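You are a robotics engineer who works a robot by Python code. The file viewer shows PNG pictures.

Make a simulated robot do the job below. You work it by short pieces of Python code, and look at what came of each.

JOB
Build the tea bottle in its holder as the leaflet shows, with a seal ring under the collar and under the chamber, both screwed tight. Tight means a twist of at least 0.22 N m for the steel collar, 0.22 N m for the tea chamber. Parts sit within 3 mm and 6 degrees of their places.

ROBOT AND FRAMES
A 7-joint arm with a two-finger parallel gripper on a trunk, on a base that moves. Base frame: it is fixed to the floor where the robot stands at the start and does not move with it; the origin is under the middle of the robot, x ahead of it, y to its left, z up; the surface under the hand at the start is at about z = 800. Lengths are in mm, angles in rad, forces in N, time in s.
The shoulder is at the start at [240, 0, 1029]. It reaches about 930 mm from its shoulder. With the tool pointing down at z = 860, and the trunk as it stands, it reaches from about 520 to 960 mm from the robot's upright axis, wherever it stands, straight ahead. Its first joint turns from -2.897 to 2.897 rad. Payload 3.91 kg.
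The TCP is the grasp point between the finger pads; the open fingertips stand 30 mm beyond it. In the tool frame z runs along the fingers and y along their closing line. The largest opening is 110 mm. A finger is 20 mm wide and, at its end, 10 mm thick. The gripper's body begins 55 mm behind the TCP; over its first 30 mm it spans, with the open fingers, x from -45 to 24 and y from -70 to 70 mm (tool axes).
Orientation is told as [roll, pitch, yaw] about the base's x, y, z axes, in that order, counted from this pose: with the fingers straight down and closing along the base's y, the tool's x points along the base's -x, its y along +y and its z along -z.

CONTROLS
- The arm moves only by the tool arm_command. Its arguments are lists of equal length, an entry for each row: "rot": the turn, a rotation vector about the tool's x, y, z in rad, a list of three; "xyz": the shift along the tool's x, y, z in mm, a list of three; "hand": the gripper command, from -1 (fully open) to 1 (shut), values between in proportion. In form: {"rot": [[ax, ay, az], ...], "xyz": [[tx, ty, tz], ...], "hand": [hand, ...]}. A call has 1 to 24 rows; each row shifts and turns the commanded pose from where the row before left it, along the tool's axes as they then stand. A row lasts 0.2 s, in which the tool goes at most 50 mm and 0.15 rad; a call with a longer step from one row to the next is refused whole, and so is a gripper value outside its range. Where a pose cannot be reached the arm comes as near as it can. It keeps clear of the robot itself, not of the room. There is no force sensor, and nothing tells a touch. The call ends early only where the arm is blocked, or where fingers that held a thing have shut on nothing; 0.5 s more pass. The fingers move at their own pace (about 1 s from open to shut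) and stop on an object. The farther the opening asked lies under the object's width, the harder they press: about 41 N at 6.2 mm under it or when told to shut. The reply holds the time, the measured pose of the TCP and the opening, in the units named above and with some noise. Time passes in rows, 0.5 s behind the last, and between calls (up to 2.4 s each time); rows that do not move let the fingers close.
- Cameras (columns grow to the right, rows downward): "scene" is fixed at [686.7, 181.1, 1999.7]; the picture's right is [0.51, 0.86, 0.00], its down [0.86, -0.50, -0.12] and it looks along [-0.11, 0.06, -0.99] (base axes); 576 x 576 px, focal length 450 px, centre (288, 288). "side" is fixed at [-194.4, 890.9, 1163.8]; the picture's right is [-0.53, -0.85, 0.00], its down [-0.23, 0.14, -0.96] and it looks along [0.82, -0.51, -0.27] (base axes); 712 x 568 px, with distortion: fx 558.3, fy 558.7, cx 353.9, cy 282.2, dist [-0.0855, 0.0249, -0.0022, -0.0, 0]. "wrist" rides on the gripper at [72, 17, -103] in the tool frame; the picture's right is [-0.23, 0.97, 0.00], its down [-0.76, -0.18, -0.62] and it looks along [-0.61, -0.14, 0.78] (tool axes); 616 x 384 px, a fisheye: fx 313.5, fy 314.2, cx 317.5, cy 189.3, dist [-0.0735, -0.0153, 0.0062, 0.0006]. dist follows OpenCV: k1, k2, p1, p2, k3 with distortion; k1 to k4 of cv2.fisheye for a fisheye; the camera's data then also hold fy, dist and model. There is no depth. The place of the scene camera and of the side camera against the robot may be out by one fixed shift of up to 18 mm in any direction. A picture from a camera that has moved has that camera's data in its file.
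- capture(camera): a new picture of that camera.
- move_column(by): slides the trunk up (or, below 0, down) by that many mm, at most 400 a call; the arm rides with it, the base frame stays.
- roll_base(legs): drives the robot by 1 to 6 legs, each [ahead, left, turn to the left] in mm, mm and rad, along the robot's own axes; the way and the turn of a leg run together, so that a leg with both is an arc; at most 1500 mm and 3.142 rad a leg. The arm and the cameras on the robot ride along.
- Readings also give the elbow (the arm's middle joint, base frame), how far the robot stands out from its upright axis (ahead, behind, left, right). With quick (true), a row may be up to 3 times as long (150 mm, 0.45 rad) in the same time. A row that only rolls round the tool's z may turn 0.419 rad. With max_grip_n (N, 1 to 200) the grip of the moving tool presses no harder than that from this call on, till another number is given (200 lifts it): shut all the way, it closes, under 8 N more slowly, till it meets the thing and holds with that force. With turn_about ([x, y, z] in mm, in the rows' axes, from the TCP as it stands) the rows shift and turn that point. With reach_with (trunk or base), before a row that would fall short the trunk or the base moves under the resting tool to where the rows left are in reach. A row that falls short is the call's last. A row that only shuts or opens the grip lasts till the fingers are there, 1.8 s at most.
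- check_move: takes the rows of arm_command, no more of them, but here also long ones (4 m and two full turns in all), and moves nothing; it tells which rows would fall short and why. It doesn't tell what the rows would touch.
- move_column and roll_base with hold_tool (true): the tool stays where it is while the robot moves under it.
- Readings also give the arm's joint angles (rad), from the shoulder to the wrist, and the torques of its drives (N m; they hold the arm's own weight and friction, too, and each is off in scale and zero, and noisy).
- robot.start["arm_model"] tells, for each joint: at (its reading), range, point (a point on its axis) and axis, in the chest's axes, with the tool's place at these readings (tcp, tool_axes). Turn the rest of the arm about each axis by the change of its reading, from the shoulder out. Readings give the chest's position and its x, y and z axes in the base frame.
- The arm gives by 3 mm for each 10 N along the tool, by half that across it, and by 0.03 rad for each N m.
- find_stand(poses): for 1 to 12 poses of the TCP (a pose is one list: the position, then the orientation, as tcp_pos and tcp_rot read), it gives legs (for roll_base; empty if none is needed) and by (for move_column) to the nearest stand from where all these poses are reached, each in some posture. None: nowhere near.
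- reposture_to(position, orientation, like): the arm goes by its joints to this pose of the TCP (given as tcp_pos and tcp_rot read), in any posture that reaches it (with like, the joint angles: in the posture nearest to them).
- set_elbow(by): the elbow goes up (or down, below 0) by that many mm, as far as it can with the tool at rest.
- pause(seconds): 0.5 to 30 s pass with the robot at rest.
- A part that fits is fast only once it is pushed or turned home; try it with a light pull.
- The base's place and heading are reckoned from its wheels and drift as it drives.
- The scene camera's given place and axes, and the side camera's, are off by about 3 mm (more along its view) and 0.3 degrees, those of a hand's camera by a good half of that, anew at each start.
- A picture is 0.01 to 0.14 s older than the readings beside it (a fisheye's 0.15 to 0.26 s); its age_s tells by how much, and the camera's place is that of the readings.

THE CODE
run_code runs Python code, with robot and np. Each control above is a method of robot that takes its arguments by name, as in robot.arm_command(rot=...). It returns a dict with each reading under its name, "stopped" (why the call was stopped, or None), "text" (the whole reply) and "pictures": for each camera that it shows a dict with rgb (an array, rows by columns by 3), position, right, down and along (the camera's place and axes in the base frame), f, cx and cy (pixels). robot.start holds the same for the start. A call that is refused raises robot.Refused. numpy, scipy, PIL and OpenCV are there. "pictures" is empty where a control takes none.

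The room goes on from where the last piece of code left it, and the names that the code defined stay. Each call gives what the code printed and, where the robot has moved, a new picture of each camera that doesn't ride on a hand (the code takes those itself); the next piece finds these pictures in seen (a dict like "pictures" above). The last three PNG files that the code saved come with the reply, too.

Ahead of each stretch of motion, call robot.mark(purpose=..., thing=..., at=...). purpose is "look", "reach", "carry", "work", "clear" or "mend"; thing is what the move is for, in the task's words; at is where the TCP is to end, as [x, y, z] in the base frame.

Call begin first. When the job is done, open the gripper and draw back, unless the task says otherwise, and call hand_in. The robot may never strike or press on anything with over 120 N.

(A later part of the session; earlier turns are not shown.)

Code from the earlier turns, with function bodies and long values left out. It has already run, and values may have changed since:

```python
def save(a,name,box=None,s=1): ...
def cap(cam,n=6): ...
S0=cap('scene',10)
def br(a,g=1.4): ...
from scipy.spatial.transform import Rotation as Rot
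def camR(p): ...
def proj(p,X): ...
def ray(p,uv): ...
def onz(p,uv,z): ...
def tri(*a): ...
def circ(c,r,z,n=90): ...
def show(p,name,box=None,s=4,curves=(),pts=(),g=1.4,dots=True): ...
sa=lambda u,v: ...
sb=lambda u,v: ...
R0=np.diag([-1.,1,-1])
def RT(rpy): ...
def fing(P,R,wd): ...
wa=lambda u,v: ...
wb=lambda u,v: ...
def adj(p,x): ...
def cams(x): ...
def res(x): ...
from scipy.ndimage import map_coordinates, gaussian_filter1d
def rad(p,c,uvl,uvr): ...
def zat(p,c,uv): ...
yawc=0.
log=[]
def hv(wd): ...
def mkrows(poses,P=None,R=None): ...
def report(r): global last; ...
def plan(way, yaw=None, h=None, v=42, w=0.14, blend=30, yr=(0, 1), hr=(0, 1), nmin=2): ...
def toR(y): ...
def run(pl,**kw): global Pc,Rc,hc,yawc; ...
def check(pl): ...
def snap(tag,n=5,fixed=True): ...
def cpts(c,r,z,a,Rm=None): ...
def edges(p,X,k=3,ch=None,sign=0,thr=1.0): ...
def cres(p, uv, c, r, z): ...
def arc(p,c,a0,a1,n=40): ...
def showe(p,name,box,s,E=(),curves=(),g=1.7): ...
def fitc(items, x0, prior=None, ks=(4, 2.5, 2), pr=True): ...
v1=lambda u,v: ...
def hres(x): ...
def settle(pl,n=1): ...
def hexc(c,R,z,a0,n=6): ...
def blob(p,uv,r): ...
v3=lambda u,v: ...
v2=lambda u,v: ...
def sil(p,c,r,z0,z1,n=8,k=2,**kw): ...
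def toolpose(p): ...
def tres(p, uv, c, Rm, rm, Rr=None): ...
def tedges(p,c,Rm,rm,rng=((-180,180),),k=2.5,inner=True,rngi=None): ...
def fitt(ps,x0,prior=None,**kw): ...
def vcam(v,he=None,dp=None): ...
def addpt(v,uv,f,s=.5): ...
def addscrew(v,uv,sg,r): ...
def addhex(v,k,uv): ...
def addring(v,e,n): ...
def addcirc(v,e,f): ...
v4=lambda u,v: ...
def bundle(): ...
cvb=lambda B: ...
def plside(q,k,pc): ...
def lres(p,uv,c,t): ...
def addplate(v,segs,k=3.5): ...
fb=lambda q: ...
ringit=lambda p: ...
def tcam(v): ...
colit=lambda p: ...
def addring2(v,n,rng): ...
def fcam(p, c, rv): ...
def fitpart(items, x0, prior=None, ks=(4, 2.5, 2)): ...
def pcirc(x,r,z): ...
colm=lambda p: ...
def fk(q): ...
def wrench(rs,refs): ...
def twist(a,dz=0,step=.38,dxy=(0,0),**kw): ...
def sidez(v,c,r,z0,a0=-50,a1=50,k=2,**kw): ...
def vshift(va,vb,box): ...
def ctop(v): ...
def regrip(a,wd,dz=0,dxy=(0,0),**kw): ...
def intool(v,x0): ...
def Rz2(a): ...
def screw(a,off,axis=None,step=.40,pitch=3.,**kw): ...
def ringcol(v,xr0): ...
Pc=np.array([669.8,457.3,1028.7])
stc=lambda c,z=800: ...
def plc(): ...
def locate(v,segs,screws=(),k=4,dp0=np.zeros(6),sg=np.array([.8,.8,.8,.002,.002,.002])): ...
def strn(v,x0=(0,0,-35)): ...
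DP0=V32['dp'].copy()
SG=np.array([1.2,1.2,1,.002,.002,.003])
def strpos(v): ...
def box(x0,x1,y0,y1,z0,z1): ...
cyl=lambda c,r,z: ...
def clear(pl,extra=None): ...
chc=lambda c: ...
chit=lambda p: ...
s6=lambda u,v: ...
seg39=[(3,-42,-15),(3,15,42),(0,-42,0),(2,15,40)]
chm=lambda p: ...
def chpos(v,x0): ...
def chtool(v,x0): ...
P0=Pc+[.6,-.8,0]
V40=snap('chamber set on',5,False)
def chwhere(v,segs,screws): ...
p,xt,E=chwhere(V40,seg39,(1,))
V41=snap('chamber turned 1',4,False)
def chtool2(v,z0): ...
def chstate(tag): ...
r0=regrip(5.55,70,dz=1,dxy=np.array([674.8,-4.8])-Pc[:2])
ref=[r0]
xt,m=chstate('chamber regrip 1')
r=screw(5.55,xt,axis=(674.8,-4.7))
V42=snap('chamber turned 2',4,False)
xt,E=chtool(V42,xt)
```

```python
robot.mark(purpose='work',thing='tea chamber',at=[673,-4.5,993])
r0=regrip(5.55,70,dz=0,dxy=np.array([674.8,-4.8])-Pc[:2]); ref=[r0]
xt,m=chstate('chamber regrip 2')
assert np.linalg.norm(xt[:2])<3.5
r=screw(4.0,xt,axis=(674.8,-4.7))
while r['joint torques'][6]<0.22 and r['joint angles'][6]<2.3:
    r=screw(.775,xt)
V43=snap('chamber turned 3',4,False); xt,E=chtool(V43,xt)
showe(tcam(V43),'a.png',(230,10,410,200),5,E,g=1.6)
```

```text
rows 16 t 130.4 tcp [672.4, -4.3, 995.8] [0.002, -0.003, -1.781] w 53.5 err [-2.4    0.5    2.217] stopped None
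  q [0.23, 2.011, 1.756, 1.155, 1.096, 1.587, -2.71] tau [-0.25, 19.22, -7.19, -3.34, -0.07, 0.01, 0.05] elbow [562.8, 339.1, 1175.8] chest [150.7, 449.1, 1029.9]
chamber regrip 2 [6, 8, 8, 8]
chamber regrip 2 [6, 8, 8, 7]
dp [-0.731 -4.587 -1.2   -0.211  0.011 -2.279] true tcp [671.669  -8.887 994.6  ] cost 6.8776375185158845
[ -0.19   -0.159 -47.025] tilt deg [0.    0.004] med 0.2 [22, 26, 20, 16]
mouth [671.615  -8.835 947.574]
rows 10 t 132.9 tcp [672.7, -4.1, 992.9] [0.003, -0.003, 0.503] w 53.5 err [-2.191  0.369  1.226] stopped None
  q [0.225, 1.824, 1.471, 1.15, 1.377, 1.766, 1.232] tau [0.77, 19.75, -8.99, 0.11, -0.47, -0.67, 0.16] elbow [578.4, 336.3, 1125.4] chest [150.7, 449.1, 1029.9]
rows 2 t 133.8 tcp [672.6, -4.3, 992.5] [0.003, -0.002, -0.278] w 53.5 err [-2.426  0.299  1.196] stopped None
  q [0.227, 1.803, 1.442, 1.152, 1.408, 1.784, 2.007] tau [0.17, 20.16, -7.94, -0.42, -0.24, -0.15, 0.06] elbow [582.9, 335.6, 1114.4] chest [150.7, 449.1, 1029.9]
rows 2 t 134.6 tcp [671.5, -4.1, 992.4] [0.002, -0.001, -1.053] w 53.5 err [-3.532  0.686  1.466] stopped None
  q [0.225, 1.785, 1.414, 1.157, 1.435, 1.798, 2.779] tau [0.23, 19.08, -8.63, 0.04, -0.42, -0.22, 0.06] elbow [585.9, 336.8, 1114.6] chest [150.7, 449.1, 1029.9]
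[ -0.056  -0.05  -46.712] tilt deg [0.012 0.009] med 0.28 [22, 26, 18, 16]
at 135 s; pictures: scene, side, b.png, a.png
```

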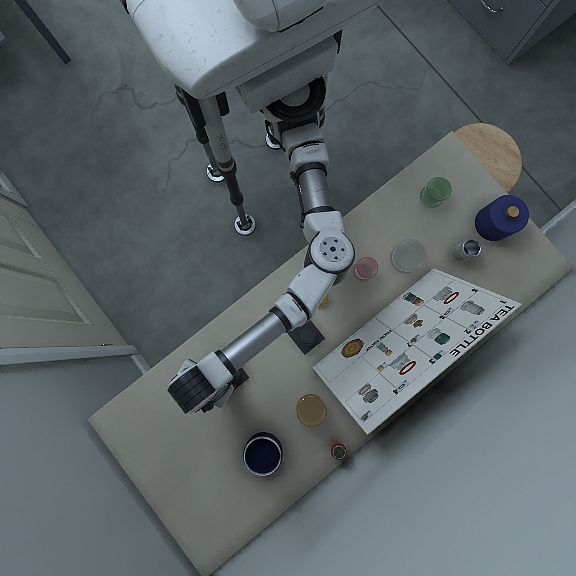

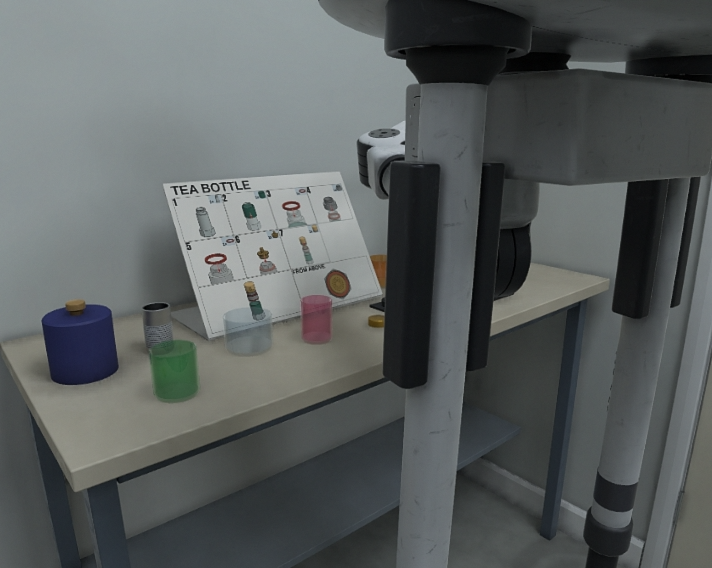

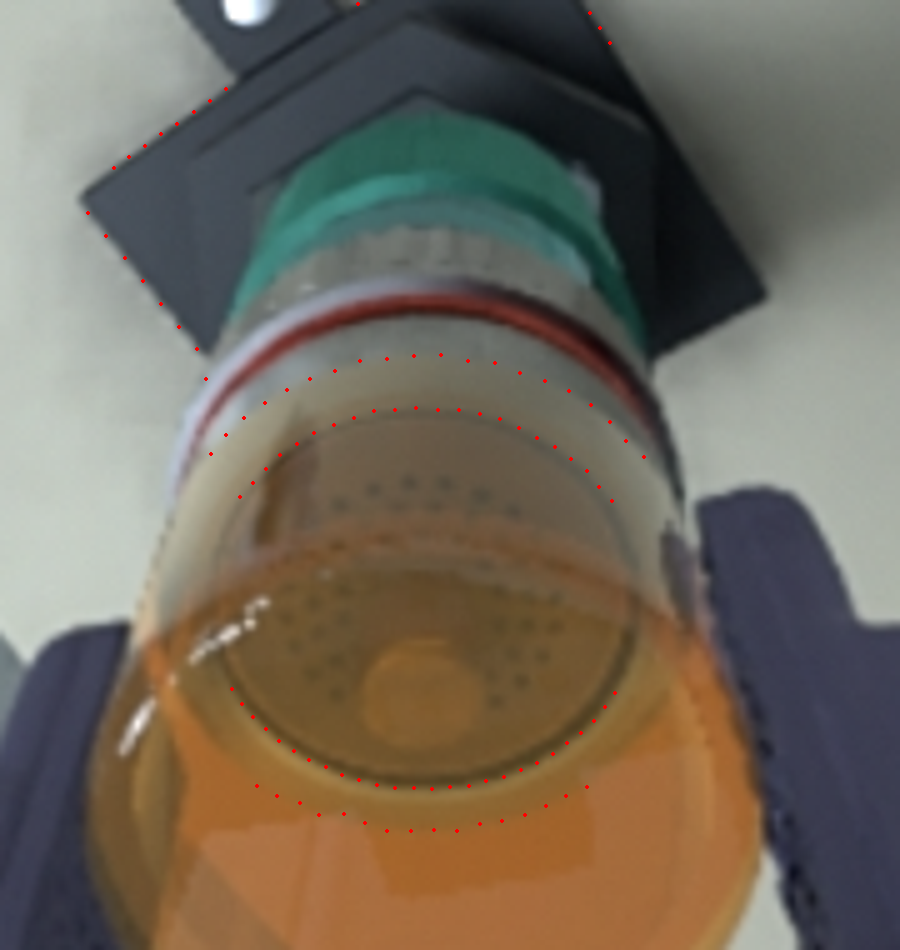

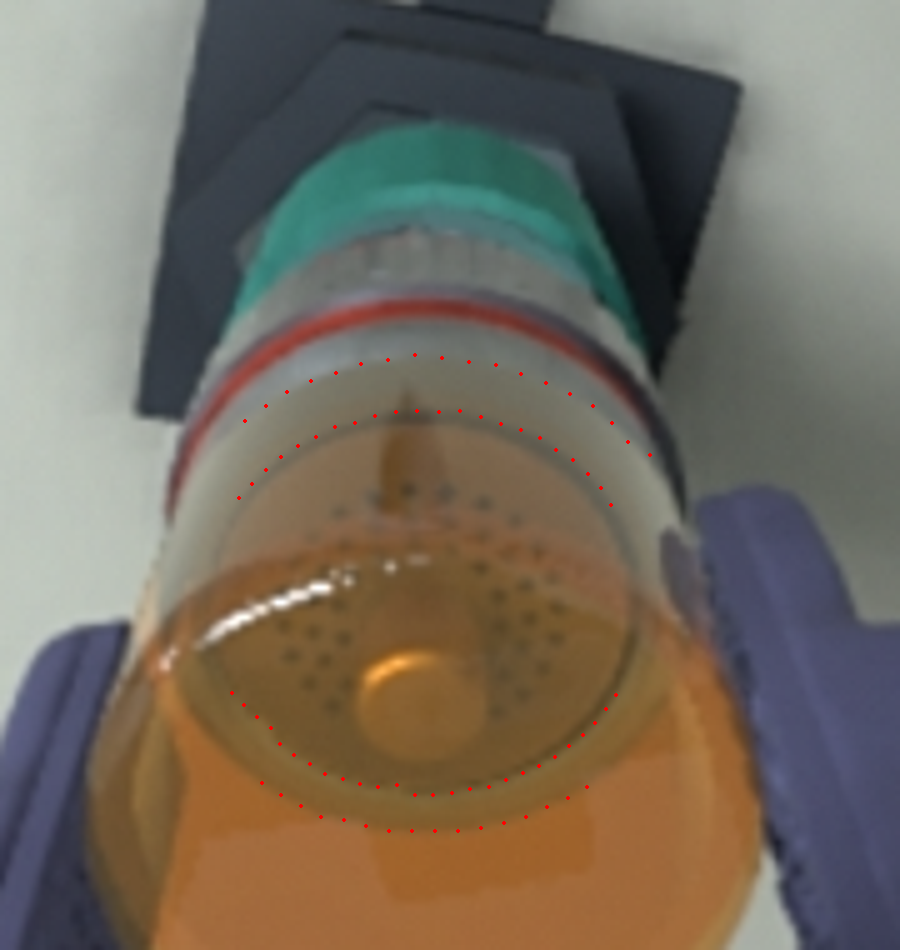

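```python
robot.mark(purpose='work',thing='tea chamber',at=[673,-4.5,991])
r0=regrip(4.9,70,dz=0,dxy=np.array([674.8,-4.8])-Pc[:2]); ref=[r0]
V44=snap('chamber regrip 3',4,False); xt,E=chtool2(V44,-47.3)
assert np.linalg.norm(xt[:2])<3.5
r=screw(1.5,xt,axis=(674.8,-4.7))
while r['joint torques'][6]<0.28 and r['joint angles'][6]<2.4:
    r=screw(.4,xt,step=.2)
V45=snap('chamber turned 4',4,False); xt,E=chtool(V45,xt); print(yawc)
showe(tcam(V45),'a.png',(230,10,410,200),5,E,g=1.6)
```

```text
rows 14 t 138.9 tcp [672.8, -4.6, 992.4] [0.002, -0.001, -2.432] w 53.0 err [-2.     0.2    1.466] stopped None
  q [0.222, 1.962, 1.682, 1.157, 1.169, 1.628, -2.077] tau [-0.38, 19.76, -7.59, -2.61, 0.04, -0.16, -0.05] elbow [569.6, 342.1, 1162.9] chest [150.6, 449.1, 1029.1]
[ -0.215  -0.528 -46.795] tilt deg [0.017 0.01 ] med 0.21 [22, 24, 20, 16]
rows 4 t 140.1 tcp [671.8, -4.2, 992.1] [-0.003, -0.004, 2.354] w 53.0 err [-2.473  0.718  1.883] stopped None
  q [0.222, 1.887, 1.567, 1.155, 1.283, 1.703, -0.606] tau [0.3, 18.44, -7.97, -0.97, -0.17, -0.48, 0.06] elbow [577.9, 338.1, 1142.3] chest [150.6, 449.3, 1029.2]
rows 2 t 141.1 tcp [673.3, -4.3, 990.7] [0.001, -0.005, 1.95] w 53.0 err [-0.93   0.396  0.674] stopped None
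  q [0.222, 1.869, 1.543, 1.152, 1.306, 1.719, -0.206] tau [0.71, 19.26, -8.24, -1.33, -0.09, -0.48, 0.09] elbow [580.6, 341.2, 1135.0] chest [150.7, 449.2, 1029.1]
rows 2 t 141.8 tcp [673.3, -3.9, 990.4] [0.002, 0.0, 1.558] w 53.0 err [-0.976  0.574  0.565] stopped None
  q [0.216, 1.854, 1.518, 1.159, 1.328, 1.73, 0.182] tau [0.35, 19.96, -8.23, -1.0, -0.23, -0.52, 0.4] elbow [580.3, 340.6, 1130.1] chest [150.7, 449.1, 1029.1]
[ -0.228   0.112 -46.493] tilt deg [ 0.028 -0.006] med 0.21 [22, 26, 6, 16]
1.5500000000000007
at 142 s; pictures: scene, side, a.png
```

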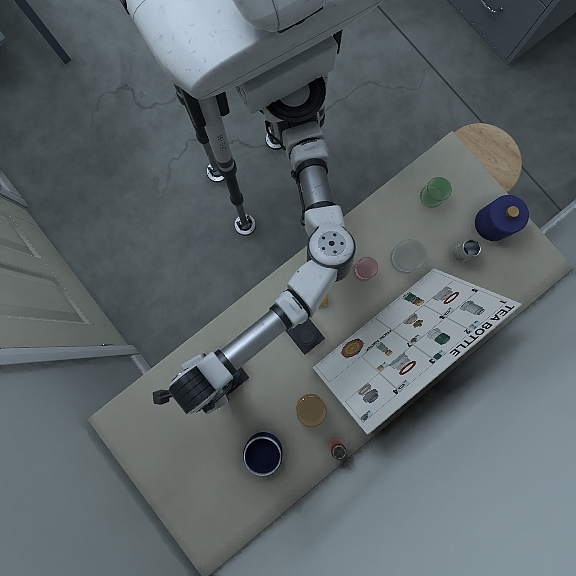

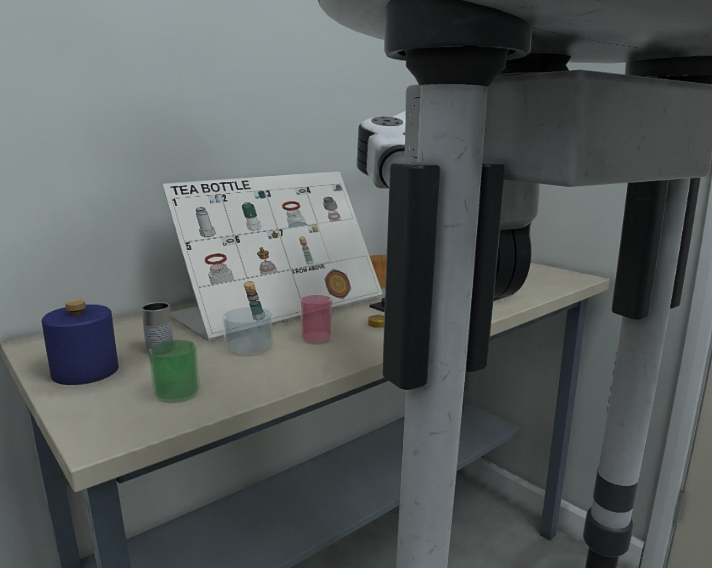

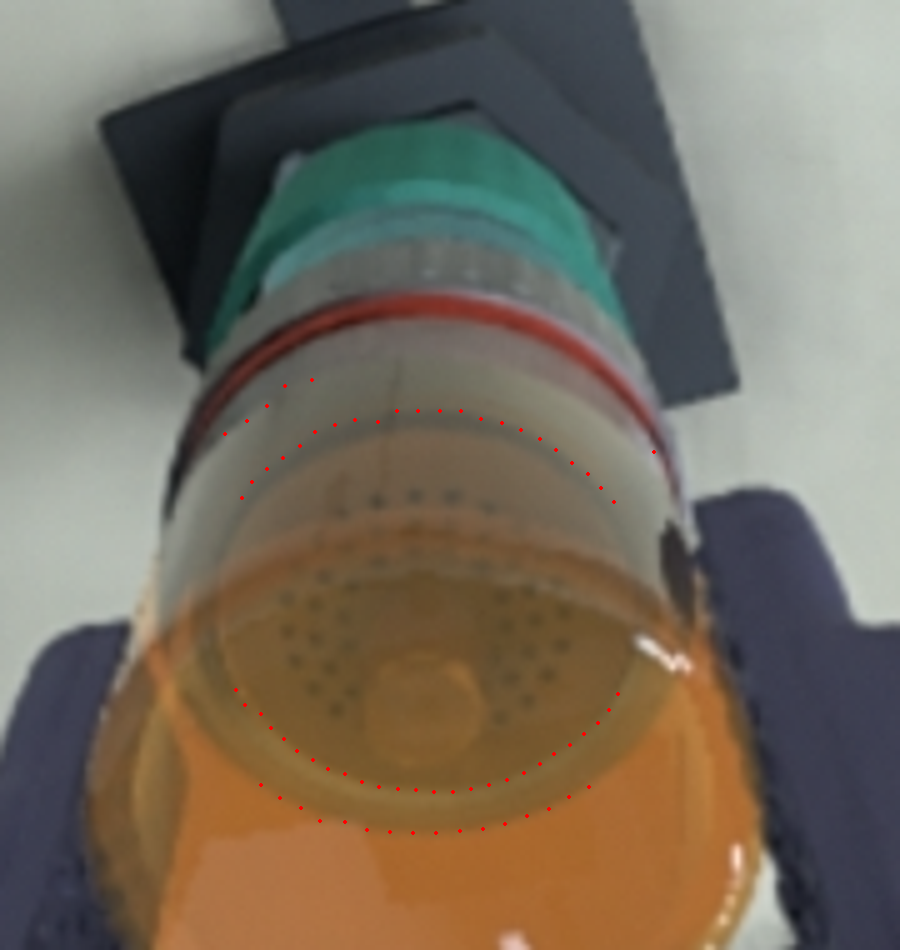

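```python
r=screw(.09,xt,step=.09)
report(robot.pause(seconds=0.5)); print(yawc)
V46=snap('chamber tight',5,False)
p,E=locate(V46,[(1,-42,-15),(1,15,35),(0,-25,35),(2,-42,-15)],k=5,dp0=DP0,sg=SG); xt,E2=chtool(V46,xt)
Rt=Rot.from_rotvec(V46['dp'][3:]).as_matrix()@RT(V46['r']['tcp_rot'])@R0
print('mouth',np.array(V46['r']['tcp_pos'])+V46['dp'][:3]+Rt@xt[:3])
showe(p,'a.png',(230,0,410,200),5,E+E2,g=1.6)
```

```text
rows 1 t 142.4 tcp [673.0, -4.1, 990.4] [-0.003, 0.001, 1.478] w 52.8 err [-1.296  0.386  0.608] stopped None
  q [0.216, 1.852, 1.513, 1.162, 1.333, 1.73, 0.257] tau [1.2, 19.56, -8.09, -0.4, -0.26, 0.11, 0.52] elbow [579.2, 341.8, 1132.5] chest [150.8, 449.0, 1029.1]
t 142.9 tcp [673.1, -4.1, 990.4] [0.0, 0.002, 1.474] w 52.8 err [-1.196  0.386  0.608] stopped None
  q [0.216, 1.852, 1.513, 1.161, 1.333, 1.73, 0.262] tau [0.33, 19.4, -8.21, -1.13, -0.24, -0.04, 0.55] elbow [579.2, 341.8, 1132.5] chest [150.7, 449.1, 1029.1]
1.4600000000000006
chamber tight [8, 8, 8, 8]
chamber tight [8, 8, 8, 8]
dp [-1.169 -4.233  0.604  0.086  0.203 -1.999] true tcp [671.931  -8.333 991.004] cost 0.7073271274958612
[  0.894   0.049 -47.043] tilt deg [ 0.015 -0.013] med 0.25 [22, 24, 9, 16]
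mouth [671.951  -7.527 943.959]
at 143 s; pictures: scene, side, a.png
```

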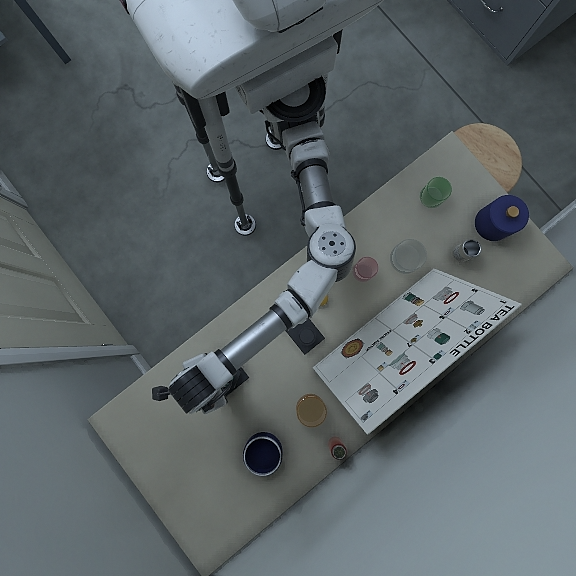

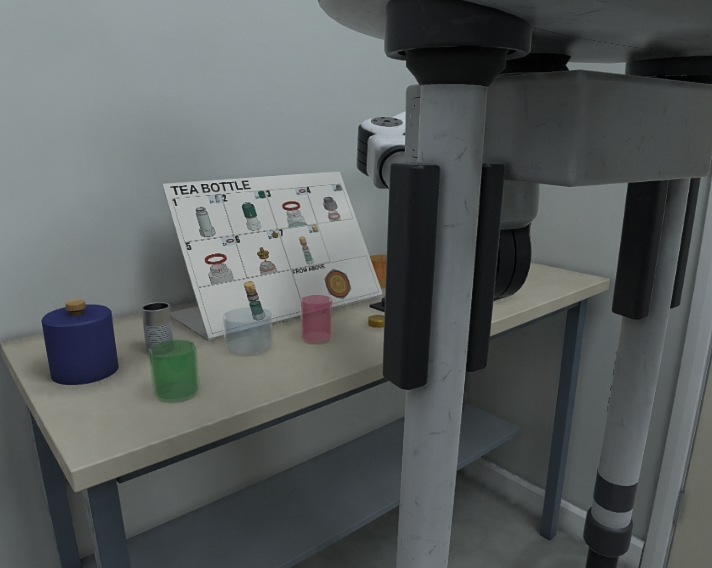

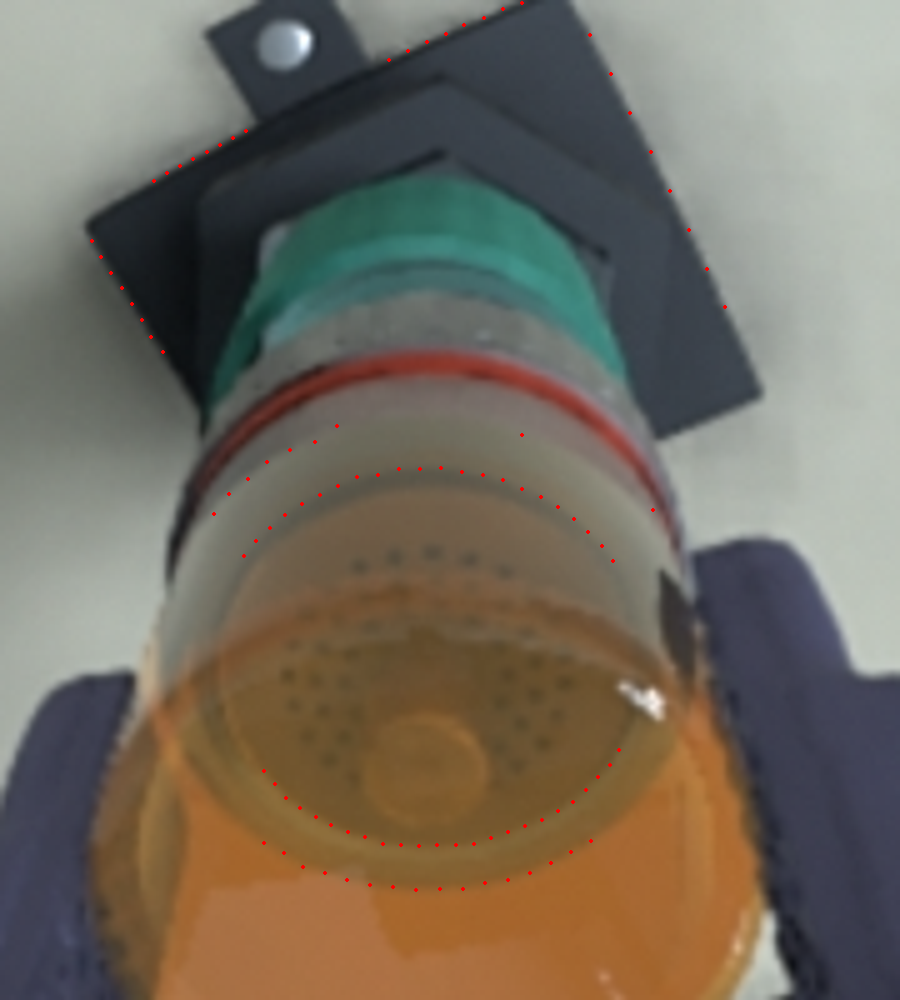

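```python
robot.mark(purpose='clear',thing='tea chamber',at=[530,0,1075])
run([(Pc.copy(),yawc,hv(76))])
pl=plan([(Pc[0],Pc[1],1068),(530,0,1075)],h=-1,blend=30); check(pl); run(pl)
report(robot.pause(seconds=0.5))
V47=snap('final',6)
p=vcam(V47,dp=DP0); Bf=(672,-8.2)
show(p,'a.png',(0,0,300,260),4.5,curves=[],g=1.6)
show(V47['S'],'b.png',(180,335,270,420),10,g=1.5)
df=np.abs(V47['S']['rgb']-S0['rgb']).mean(2)
save(np.clip(df*5,0,255),'c.png',(70,110,576,576),2)
```

```text
rows 1 t 143.7 tcp [673.0, -4.2, 990.4] [0.001, 0.003, 1.458] w 75.9 err [-1.296  0.286  0.608] stopped None
  q [0.216, 1.85, 1.513, 1.161, 1.335, 1.731, 0.278] tau [-0.15, 19.09, -8.54, -1.18, 0.0, 0.03, 0.08] elbow [579.2, 341.8, 1132.5] chest [150.7, 449.1, 1029.1]
7 every row is in reach
rows 7 t 145.7 tcp [528.6, 1.1, 1074.4] [-0.003, 0.002, 1.457] w 107.8 err [-1.4  1.1 -0.6] stopped None
  q [0.202, 2.002, 1.37, 1.463, 1.155, 1.794, -0.073] tau [0.03, 14.98, -8.13, -2.87, -0.15, 0.08, 0.07] elbow [560.6, 348.1, 1186.7] chest [150.7, 449.0, 1029.1]
t 146.2 tcp [528.7, 1.1, 1074.4] [-0.002, 0.002, 1.457] w 107.8 err [-1.3  1.1 -0.6] stopped None
  q [0.202, 2.002, 1.37, 1.463, 1.155, 1.794, -0.072] tau [-0.54, 15.82, -7.98, -2.66, -0.06, -0.03, 0.11] elbow [560.6, 348.1, 1186.7] chest [150.6, 449.1, 1029.1]
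at 146 s; pictures: scene, side, a.png, b.png, c.png
```

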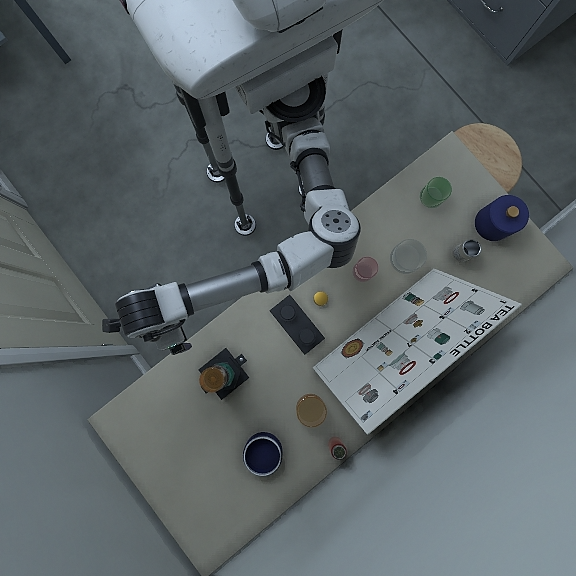

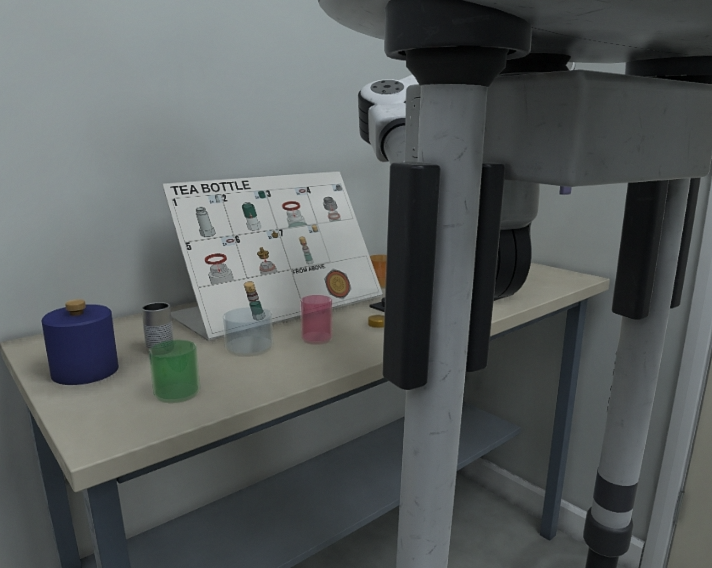

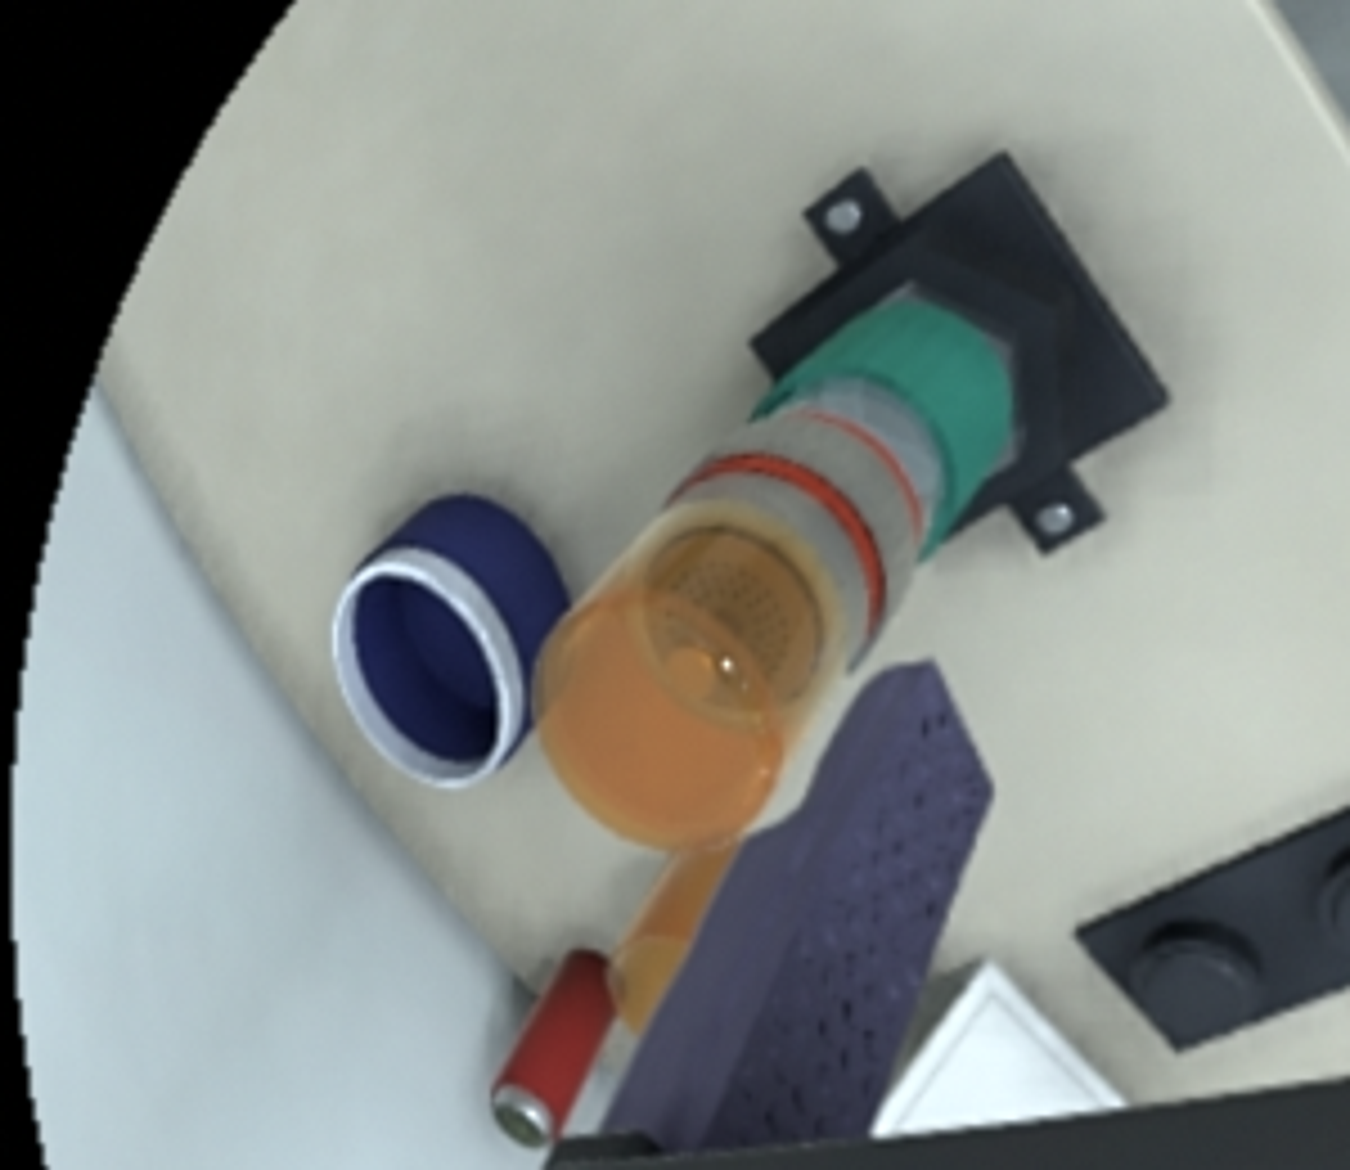

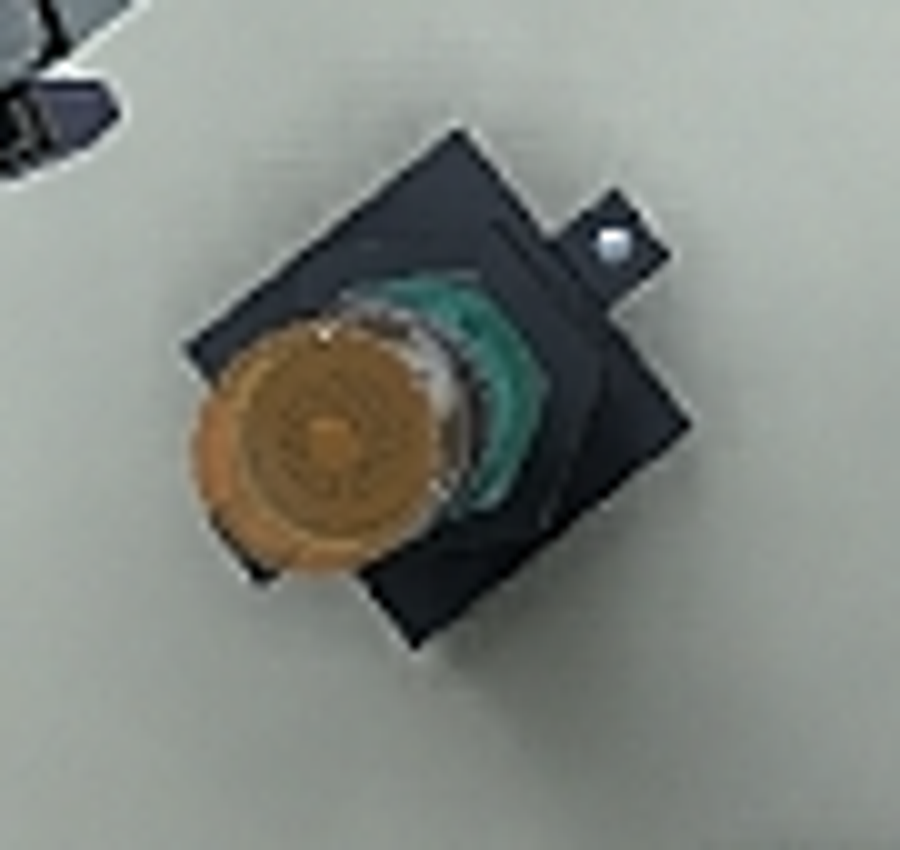

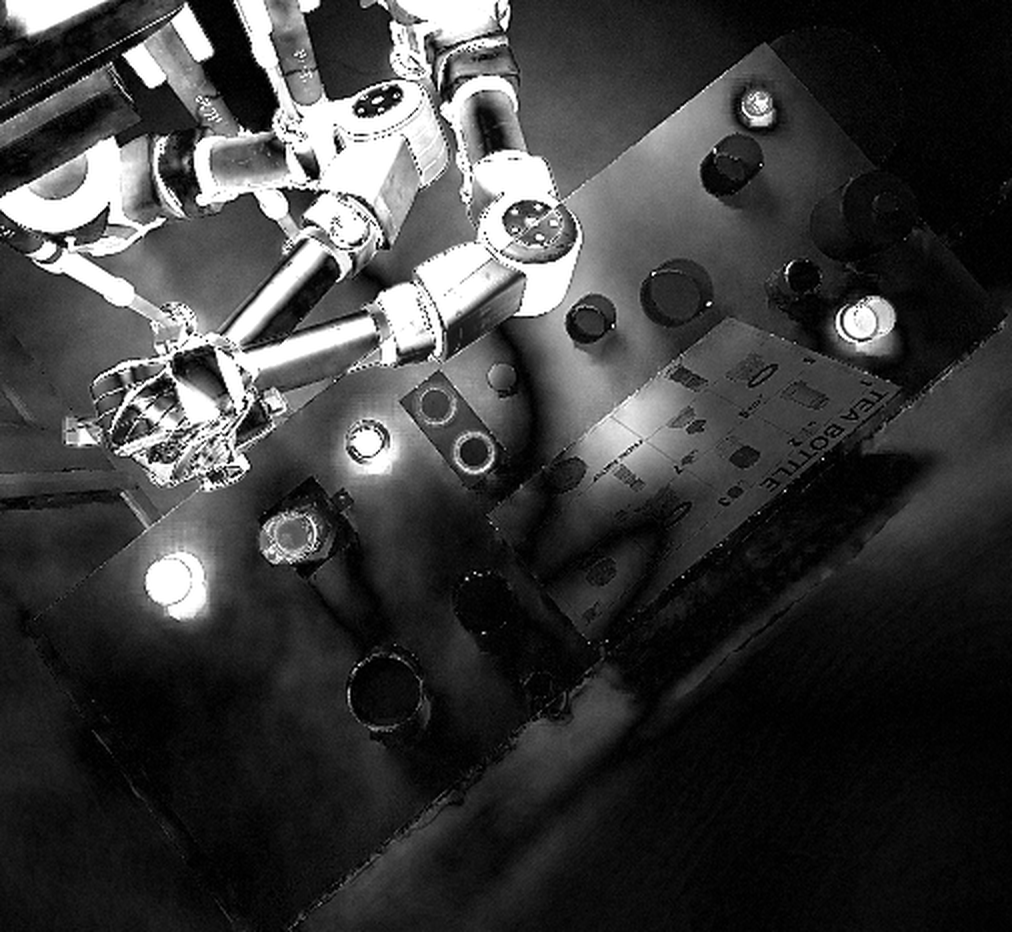

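Request:
hand_in()

```text
Handed in.
```

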